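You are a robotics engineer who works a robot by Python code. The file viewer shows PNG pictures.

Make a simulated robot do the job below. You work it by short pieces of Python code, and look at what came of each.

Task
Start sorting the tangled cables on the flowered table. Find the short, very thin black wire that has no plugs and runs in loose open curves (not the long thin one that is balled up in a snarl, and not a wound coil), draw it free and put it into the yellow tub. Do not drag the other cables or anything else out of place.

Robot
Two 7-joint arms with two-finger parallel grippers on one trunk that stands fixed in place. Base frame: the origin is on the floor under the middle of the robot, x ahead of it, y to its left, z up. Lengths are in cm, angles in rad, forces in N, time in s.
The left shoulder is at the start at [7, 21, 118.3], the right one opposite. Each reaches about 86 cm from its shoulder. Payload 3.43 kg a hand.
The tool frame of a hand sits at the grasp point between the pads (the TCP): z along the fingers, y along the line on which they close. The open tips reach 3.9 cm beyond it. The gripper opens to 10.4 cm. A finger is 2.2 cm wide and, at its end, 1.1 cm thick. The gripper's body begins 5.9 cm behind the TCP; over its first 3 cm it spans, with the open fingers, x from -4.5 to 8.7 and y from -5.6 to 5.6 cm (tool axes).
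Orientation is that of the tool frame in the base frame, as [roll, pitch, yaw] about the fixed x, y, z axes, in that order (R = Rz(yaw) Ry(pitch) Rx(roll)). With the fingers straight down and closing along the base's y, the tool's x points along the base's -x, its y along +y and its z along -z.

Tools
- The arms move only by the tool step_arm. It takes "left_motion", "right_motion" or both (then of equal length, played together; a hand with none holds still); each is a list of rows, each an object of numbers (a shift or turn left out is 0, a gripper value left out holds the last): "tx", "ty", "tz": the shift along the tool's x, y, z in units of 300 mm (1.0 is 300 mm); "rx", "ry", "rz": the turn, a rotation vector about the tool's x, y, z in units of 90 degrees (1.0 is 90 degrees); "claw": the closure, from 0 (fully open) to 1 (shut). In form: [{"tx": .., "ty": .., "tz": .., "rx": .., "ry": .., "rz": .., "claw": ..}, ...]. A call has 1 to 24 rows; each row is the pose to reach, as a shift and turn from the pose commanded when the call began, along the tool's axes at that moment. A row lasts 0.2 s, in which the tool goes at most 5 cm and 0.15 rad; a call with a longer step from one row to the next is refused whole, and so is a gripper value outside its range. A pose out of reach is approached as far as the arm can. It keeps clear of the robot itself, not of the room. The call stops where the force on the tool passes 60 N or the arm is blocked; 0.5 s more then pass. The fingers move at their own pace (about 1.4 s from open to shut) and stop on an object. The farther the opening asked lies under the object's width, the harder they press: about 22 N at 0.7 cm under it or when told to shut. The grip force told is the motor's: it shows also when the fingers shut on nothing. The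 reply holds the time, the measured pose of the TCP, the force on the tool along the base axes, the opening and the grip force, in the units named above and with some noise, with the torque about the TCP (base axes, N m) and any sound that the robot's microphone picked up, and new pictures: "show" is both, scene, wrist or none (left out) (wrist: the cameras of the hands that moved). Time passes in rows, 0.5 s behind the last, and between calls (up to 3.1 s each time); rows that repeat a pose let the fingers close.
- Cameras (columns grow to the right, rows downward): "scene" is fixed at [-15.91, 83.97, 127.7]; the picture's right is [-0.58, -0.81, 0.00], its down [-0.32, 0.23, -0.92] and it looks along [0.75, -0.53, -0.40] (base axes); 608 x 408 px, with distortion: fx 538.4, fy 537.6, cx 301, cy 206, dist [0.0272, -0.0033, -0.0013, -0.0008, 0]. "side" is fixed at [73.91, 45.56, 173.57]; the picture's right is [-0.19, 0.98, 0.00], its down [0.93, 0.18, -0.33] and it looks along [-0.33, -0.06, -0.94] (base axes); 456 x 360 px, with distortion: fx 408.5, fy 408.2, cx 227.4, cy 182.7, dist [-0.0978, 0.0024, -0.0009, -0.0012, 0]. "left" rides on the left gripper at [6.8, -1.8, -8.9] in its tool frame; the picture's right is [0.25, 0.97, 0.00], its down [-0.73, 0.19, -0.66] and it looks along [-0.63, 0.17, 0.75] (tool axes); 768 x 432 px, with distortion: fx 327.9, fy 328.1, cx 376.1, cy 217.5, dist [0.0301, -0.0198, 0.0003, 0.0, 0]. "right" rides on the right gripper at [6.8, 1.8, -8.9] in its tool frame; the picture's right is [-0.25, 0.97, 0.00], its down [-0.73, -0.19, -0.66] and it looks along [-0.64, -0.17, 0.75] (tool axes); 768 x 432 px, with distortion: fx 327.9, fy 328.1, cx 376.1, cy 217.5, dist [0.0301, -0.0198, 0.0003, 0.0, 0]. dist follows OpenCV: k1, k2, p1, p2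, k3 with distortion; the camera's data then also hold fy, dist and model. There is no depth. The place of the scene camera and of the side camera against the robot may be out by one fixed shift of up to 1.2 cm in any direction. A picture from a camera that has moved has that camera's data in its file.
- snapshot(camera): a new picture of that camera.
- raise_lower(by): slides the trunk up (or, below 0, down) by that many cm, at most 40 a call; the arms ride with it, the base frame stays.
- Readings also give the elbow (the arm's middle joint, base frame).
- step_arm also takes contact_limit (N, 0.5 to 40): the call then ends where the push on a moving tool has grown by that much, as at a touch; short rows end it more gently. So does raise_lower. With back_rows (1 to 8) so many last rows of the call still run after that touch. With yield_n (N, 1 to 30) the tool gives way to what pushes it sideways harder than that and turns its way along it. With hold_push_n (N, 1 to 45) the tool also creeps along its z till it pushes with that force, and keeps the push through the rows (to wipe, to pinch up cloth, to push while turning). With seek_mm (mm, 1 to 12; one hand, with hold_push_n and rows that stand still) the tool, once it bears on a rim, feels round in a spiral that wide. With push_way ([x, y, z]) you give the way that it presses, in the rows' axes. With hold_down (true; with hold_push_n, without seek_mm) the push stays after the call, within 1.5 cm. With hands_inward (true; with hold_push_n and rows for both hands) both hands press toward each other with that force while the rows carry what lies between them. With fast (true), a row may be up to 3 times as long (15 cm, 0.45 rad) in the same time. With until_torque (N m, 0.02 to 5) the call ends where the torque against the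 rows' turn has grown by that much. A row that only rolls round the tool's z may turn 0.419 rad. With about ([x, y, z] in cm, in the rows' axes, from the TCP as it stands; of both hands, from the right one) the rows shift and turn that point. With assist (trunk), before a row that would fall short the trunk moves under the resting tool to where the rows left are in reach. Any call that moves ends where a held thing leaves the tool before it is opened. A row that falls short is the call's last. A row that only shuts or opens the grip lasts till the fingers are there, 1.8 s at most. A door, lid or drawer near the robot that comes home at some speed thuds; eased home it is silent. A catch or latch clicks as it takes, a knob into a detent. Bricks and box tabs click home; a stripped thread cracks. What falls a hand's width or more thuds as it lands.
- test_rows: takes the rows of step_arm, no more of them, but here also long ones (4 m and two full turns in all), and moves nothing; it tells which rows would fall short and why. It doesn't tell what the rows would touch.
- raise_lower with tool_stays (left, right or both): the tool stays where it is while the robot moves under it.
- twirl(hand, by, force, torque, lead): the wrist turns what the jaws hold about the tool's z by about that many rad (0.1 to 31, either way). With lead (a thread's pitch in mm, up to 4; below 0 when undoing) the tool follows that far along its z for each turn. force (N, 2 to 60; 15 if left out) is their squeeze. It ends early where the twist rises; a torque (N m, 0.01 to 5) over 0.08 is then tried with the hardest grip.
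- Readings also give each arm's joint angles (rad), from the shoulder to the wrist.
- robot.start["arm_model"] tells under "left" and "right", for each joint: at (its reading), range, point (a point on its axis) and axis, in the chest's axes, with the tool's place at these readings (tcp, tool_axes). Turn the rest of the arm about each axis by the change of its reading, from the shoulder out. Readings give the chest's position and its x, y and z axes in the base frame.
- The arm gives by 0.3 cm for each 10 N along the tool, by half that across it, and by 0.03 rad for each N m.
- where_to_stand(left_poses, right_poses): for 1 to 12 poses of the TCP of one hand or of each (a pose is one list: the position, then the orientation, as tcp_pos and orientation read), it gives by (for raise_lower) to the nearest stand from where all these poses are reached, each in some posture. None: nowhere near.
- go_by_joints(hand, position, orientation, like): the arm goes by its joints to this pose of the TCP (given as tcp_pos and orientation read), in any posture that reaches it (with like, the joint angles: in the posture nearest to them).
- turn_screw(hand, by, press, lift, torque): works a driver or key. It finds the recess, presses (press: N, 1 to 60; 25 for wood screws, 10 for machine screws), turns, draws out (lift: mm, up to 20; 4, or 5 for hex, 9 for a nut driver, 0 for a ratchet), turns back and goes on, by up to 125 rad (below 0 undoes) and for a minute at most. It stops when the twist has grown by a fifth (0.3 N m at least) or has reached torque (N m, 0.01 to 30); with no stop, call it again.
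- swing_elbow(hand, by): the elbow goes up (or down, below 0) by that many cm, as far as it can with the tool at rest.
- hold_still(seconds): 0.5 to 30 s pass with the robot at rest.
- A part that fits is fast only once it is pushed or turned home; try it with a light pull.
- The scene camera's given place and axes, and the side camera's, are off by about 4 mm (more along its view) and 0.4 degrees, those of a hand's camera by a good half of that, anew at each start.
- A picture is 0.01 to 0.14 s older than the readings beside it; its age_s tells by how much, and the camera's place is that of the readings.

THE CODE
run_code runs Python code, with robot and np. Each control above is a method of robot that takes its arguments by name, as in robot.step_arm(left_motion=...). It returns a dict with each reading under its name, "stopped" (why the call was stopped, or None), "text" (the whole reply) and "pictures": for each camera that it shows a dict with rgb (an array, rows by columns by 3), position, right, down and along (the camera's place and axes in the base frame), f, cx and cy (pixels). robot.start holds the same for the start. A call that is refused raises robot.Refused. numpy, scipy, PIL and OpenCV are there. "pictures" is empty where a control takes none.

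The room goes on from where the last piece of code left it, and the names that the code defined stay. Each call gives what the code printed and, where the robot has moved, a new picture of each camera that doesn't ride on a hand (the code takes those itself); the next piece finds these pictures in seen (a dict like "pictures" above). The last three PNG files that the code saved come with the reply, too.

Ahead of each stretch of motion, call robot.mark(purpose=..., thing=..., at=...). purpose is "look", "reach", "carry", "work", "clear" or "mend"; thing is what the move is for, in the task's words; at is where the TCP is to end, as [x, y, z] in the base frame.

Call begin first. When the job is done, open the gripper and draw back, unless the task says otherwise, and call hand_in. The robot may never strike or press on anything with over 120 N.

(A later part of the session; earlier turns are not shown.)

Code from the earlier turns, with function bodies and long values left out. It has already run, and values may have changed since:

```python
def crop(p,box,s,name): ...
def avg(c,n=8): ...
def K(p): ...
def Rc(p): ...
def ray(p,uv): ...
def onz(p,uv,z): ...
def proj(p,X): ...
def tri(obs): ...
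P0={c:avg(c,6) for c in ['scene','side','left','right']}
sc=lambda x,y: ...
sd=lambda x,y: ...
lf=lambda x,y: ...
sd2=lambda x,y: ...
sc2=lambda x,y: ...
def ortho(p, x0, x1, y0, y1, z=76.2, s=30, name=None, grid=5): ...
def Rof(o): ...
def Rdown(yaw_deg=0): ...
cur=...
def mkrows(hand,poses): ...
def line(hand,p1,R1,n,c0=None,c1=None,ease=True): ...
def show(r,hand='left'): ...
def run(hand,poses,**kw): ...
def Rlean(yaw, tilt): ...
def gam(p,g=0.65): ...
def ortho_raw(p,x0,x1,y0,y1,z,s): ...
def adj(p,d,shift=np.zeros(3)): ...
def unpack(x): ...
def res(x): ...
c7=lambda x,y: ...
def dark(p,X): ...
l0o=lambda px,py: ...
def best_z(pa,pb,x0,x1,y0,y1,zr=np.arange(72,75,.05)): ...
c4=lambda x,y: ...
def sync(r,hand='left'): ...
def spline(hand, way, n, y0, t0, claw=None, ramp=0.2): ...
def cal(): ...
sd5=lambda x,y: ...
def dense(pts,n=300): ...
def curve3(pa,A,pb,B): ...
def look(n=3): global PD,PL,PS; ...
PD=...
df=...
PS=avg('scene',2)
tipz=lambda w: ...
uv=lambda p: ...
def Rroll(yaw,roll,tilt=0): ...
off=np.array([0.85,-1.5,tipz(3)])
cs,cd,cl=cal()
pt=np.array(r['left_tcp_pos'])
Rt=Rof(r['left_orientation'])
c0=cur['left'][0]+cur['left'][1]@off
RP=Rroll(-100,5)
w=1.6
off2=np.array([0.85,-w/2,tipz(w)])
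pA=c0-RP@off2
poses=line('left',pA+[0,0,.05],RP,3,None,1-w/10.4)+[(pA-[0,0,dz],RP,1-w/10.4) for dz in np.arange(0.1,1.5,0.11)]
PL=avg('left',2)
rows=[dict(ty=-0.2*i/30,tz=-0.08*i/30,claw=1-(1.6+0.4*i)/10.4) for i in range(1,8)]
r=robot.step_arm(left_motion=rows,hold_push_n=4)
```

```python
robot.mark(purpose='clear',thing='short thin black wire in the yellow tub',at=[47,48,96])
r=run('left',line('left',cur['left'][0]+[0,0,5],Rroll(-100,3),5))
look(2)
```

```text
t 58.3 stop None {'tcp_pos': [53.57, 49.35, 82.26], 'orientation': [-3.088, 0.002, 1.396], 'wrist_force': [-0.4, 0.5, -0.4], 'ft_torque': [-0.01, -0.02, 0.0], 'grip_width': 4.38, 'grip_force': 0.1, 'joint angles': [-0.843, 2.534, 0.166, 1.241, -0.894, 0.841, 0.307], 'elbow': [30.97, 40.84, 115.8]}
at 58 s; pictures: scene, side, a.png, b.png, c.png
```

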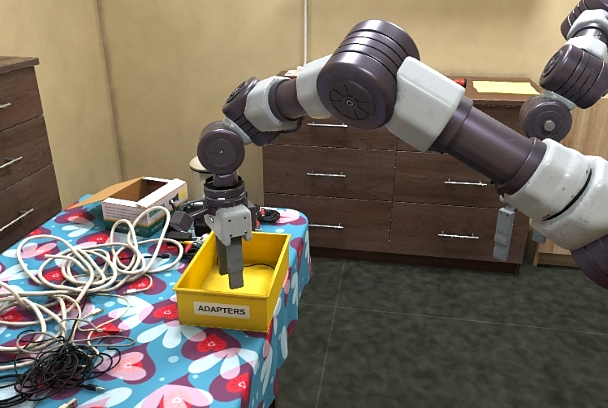

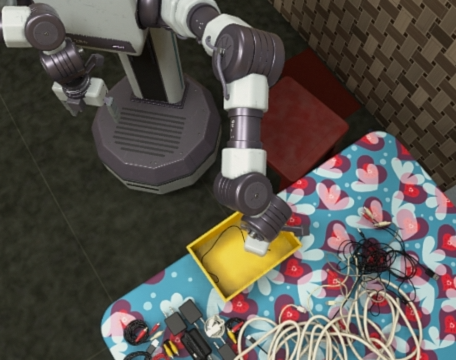

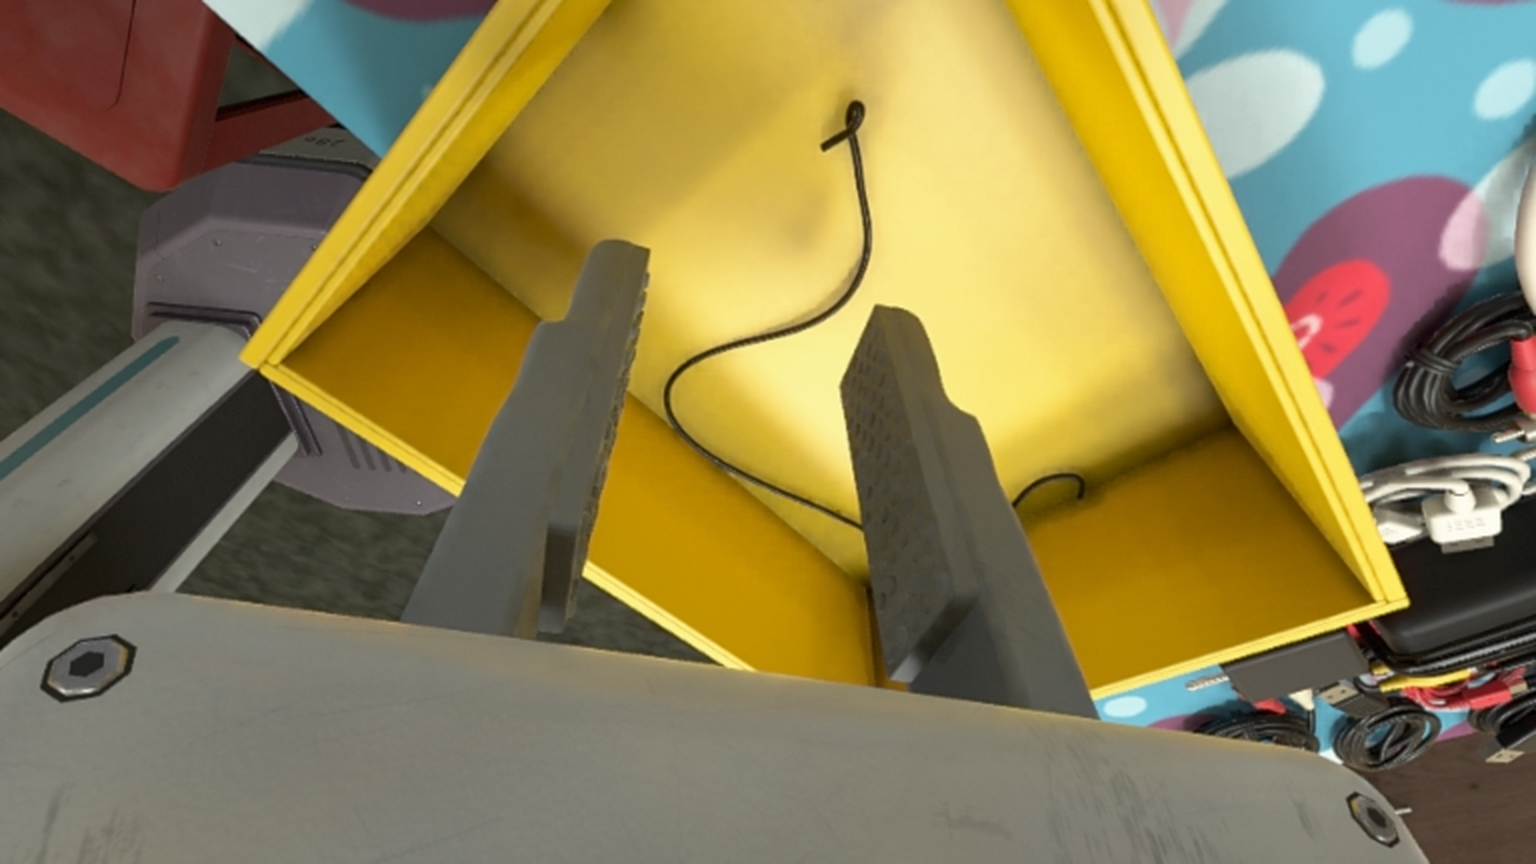

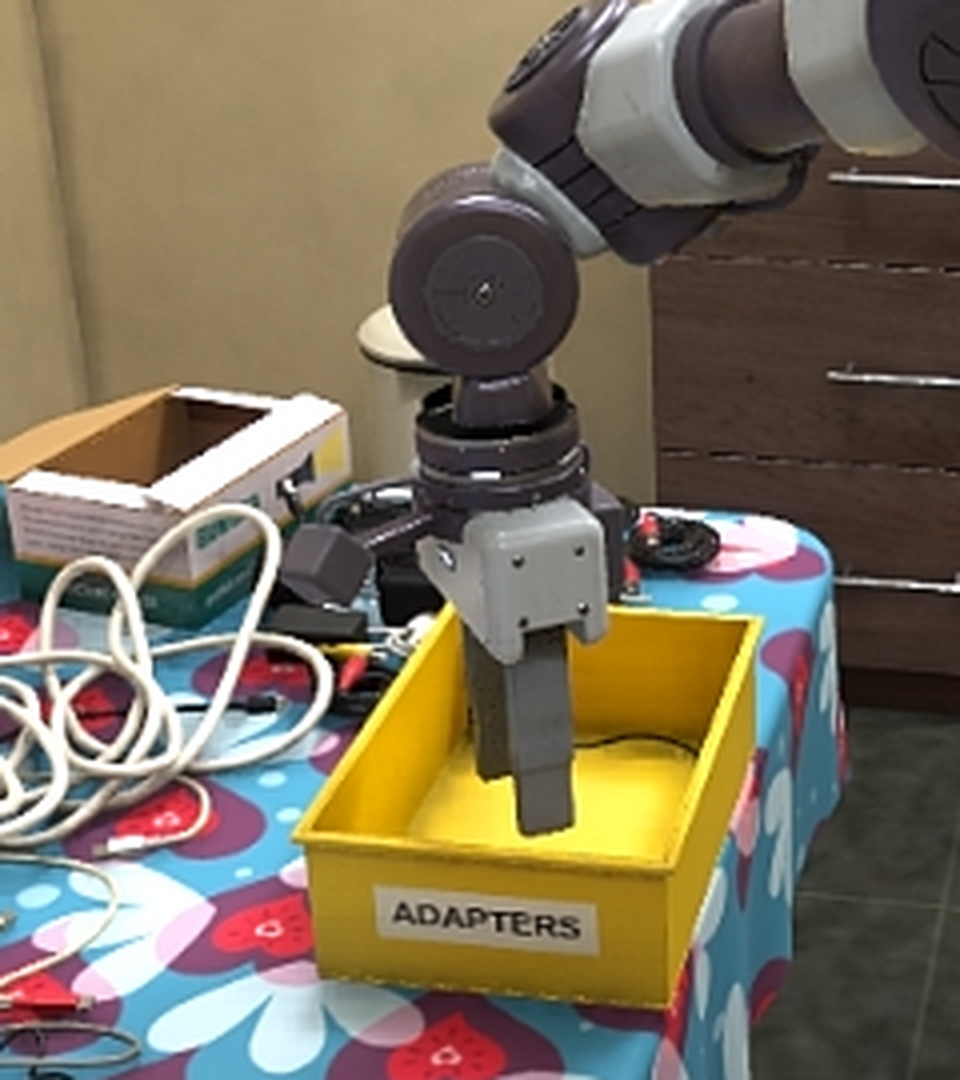

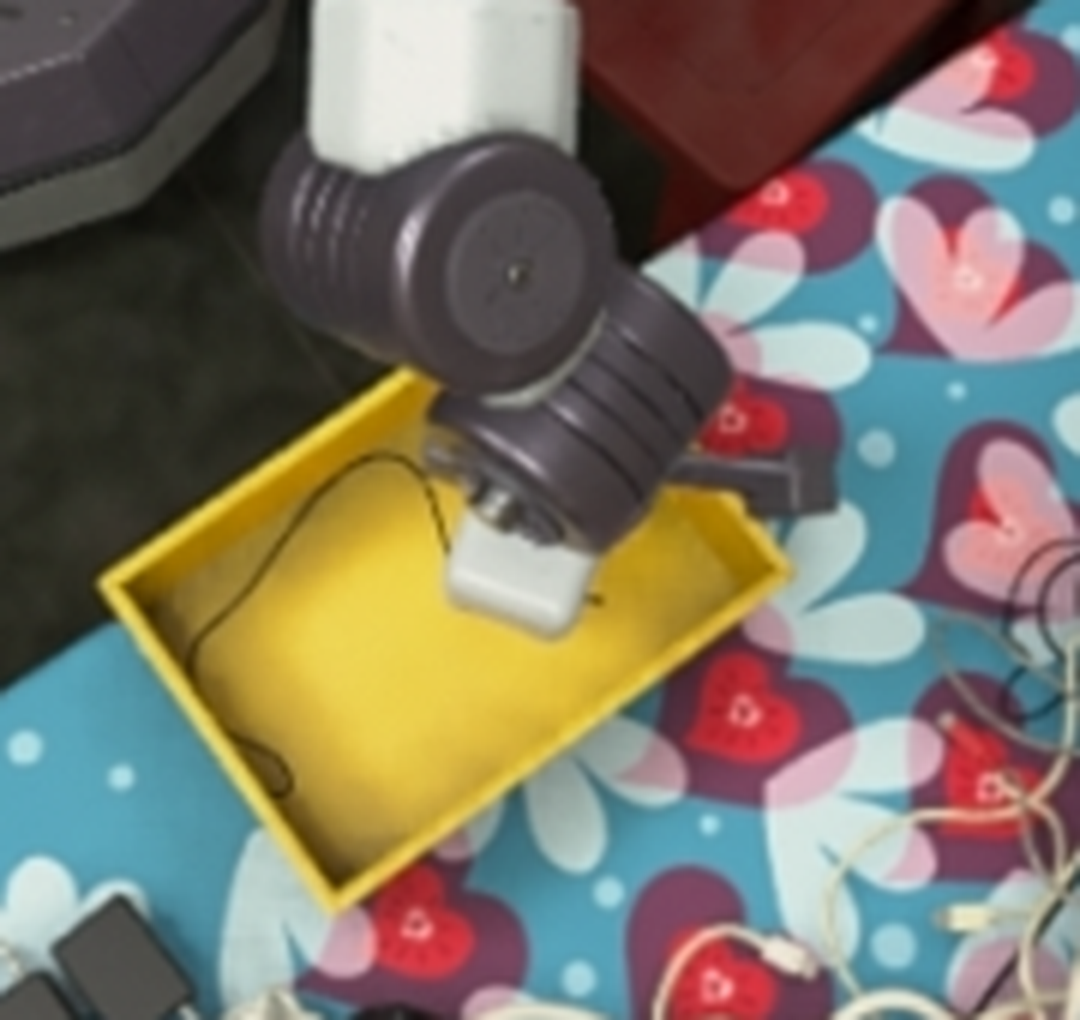

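```python
robot.mark(purpose='clear',thing='short thin black wire in the yellow tub',at=[46,48,96])
ps=spline('left',[(52.8,49.1,88,-100,0),(46,48,96,-100,0)],9,-100,0)
poses=[(p,Rroll(-100,3-13*(i+1)/9),(1-4.4/10.4) if p[2]<87.5 else 0.0) for i,(p,R,c) in enumerate(ps)]
t=robot.test_rows(left_motion=mkrows('left',poses))['text'];print(t)
if t.startswith('every'):
    r=run('left',poses);print([k for k in r if not k.startswith(('left_','right_'))])
    look(3)
    a=P0['side']['rgb'][130:360,90:456];b=PD['rgb'][130:360,90:456]
    a2=P0['scene']['rgb'][178:408,0:366];b2=PS['rgb'][178:408,0:366]
    crop(np.vstack([np.hstack([b,df(a,b)]),np.hstack([b2,df(a2,b2)])]),(0,0,732,460),2,'b.png')
```

```text
every row is in reach
t 60.6 stop None {'tcp_pos': [45.98, 48.18, 95.73], 'orientation': [2.969, 0.0, 1.398], 'wrist_force': [0.7, 0.4, 0.2], 'ft_torque': [0.01, 0.01, -0.02], 'grip_width': 10.43, 'grip_force': 0.0, 'joint angles': [-0.272, 2.354, 0.213, 1.593, -1.159, 0.709, 0.269], 'elbow': [16.81, 45.32, 121.99]}
['stopped', 'text', 'time_s', "left joints allow a turn about the tool's z of", 'trunk travel left (down, up)', 'chest position', 'chest axes', 'pictures']
at 61 s; pictures: scene, side, a.png, c.png, b.png
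```

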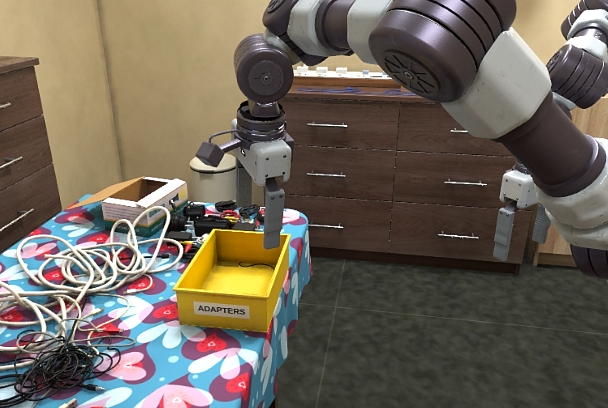

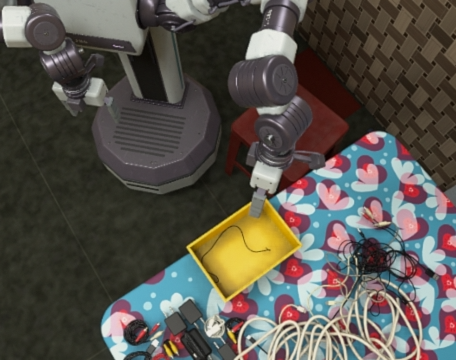

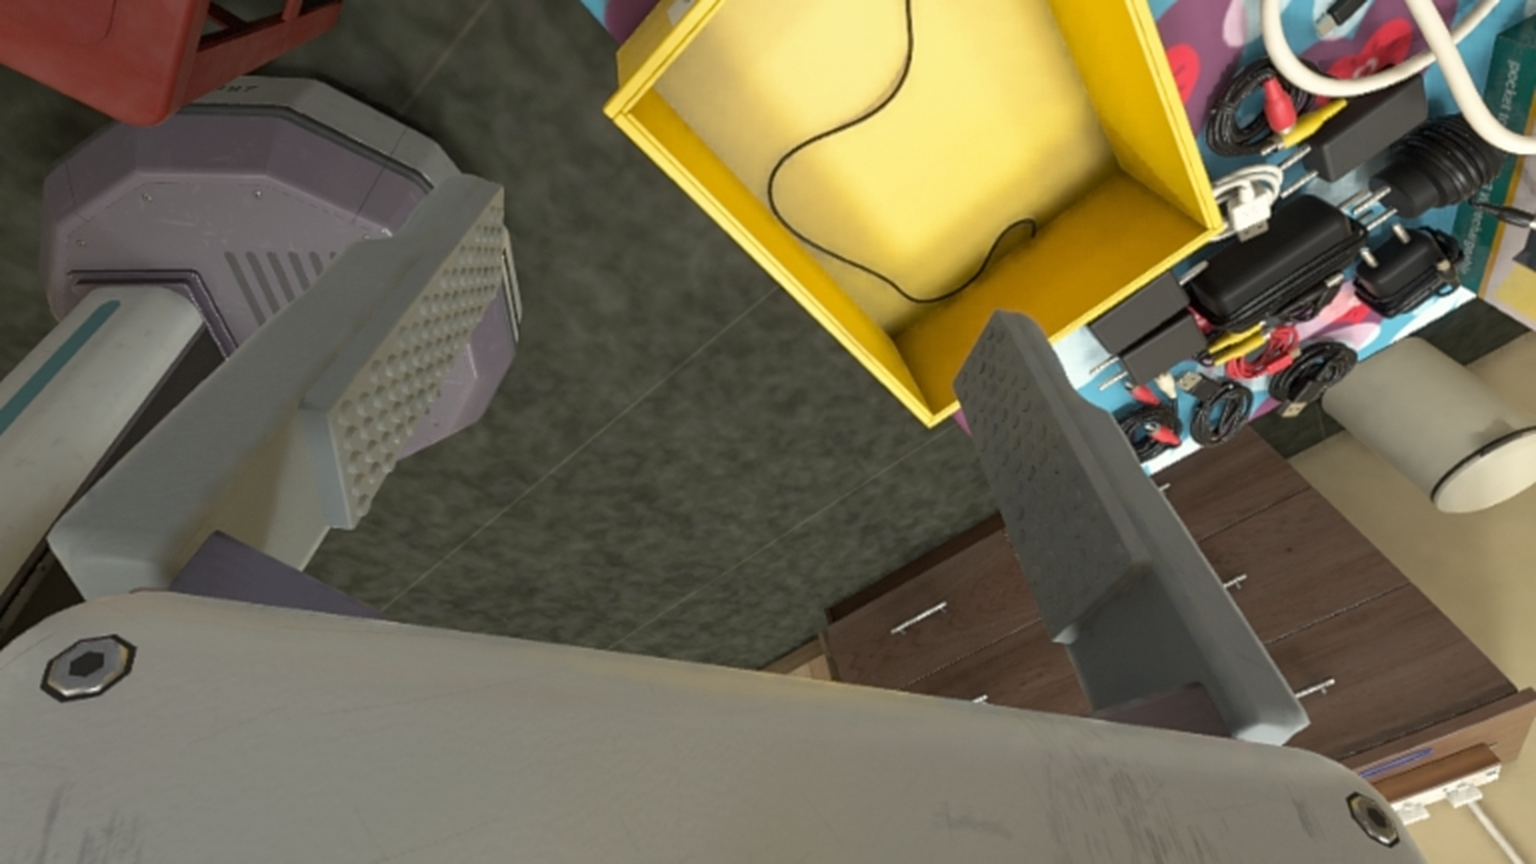

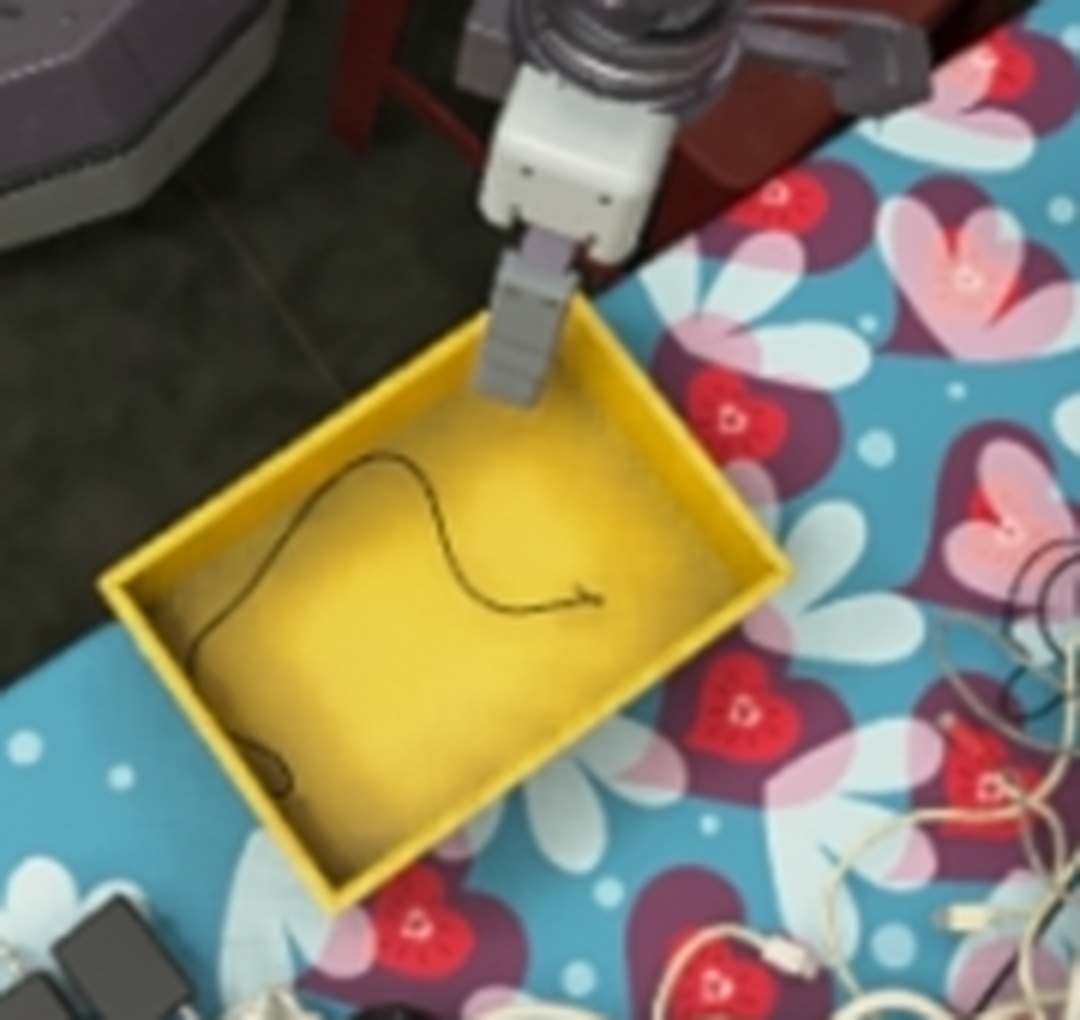

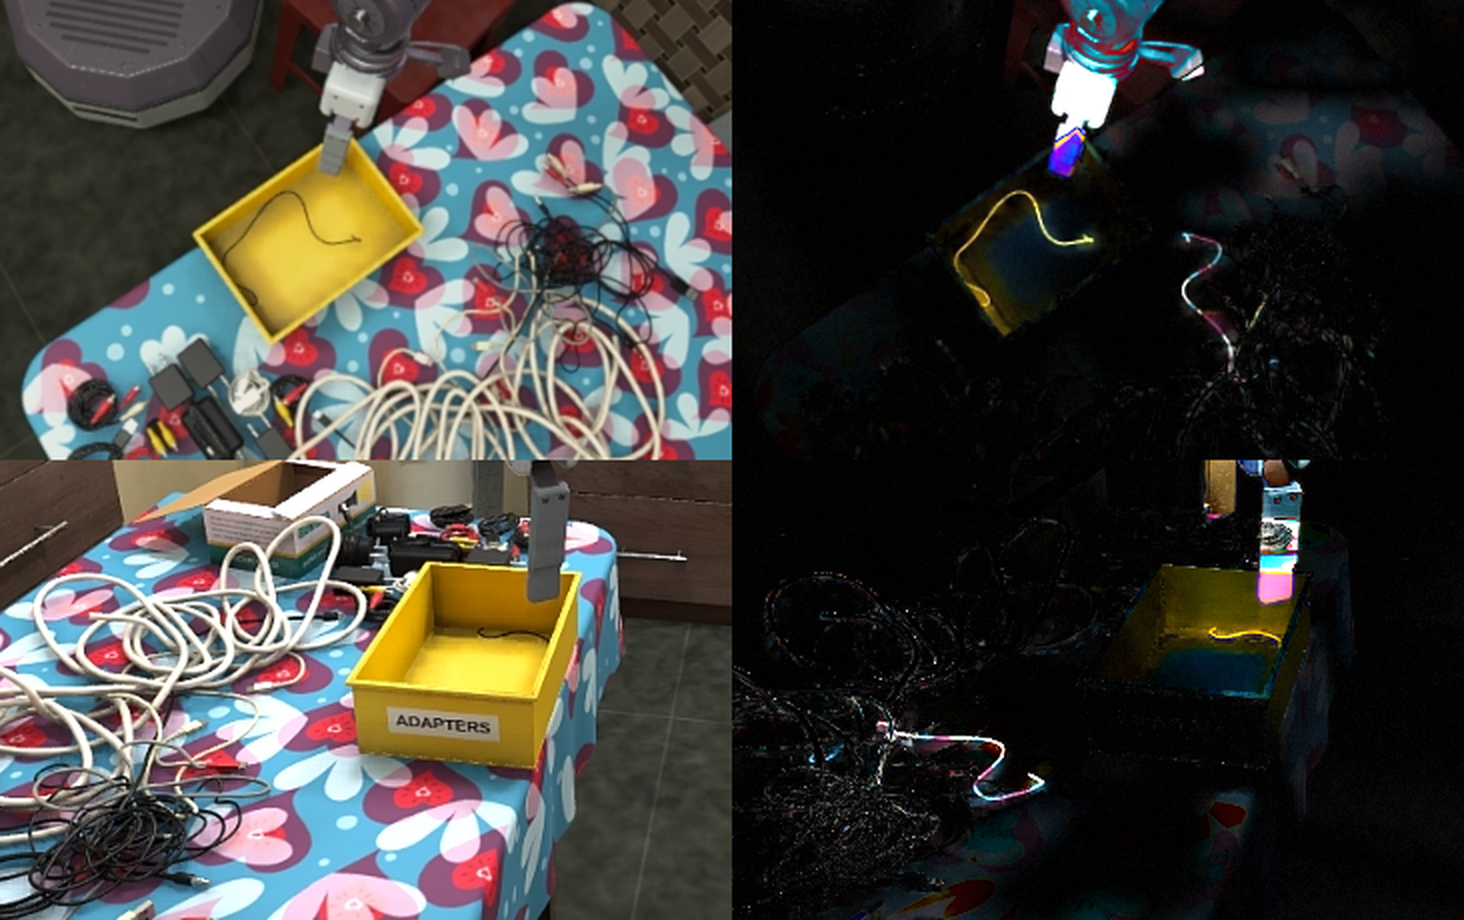

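Request:
hand_in()

```text
Handed in.
```

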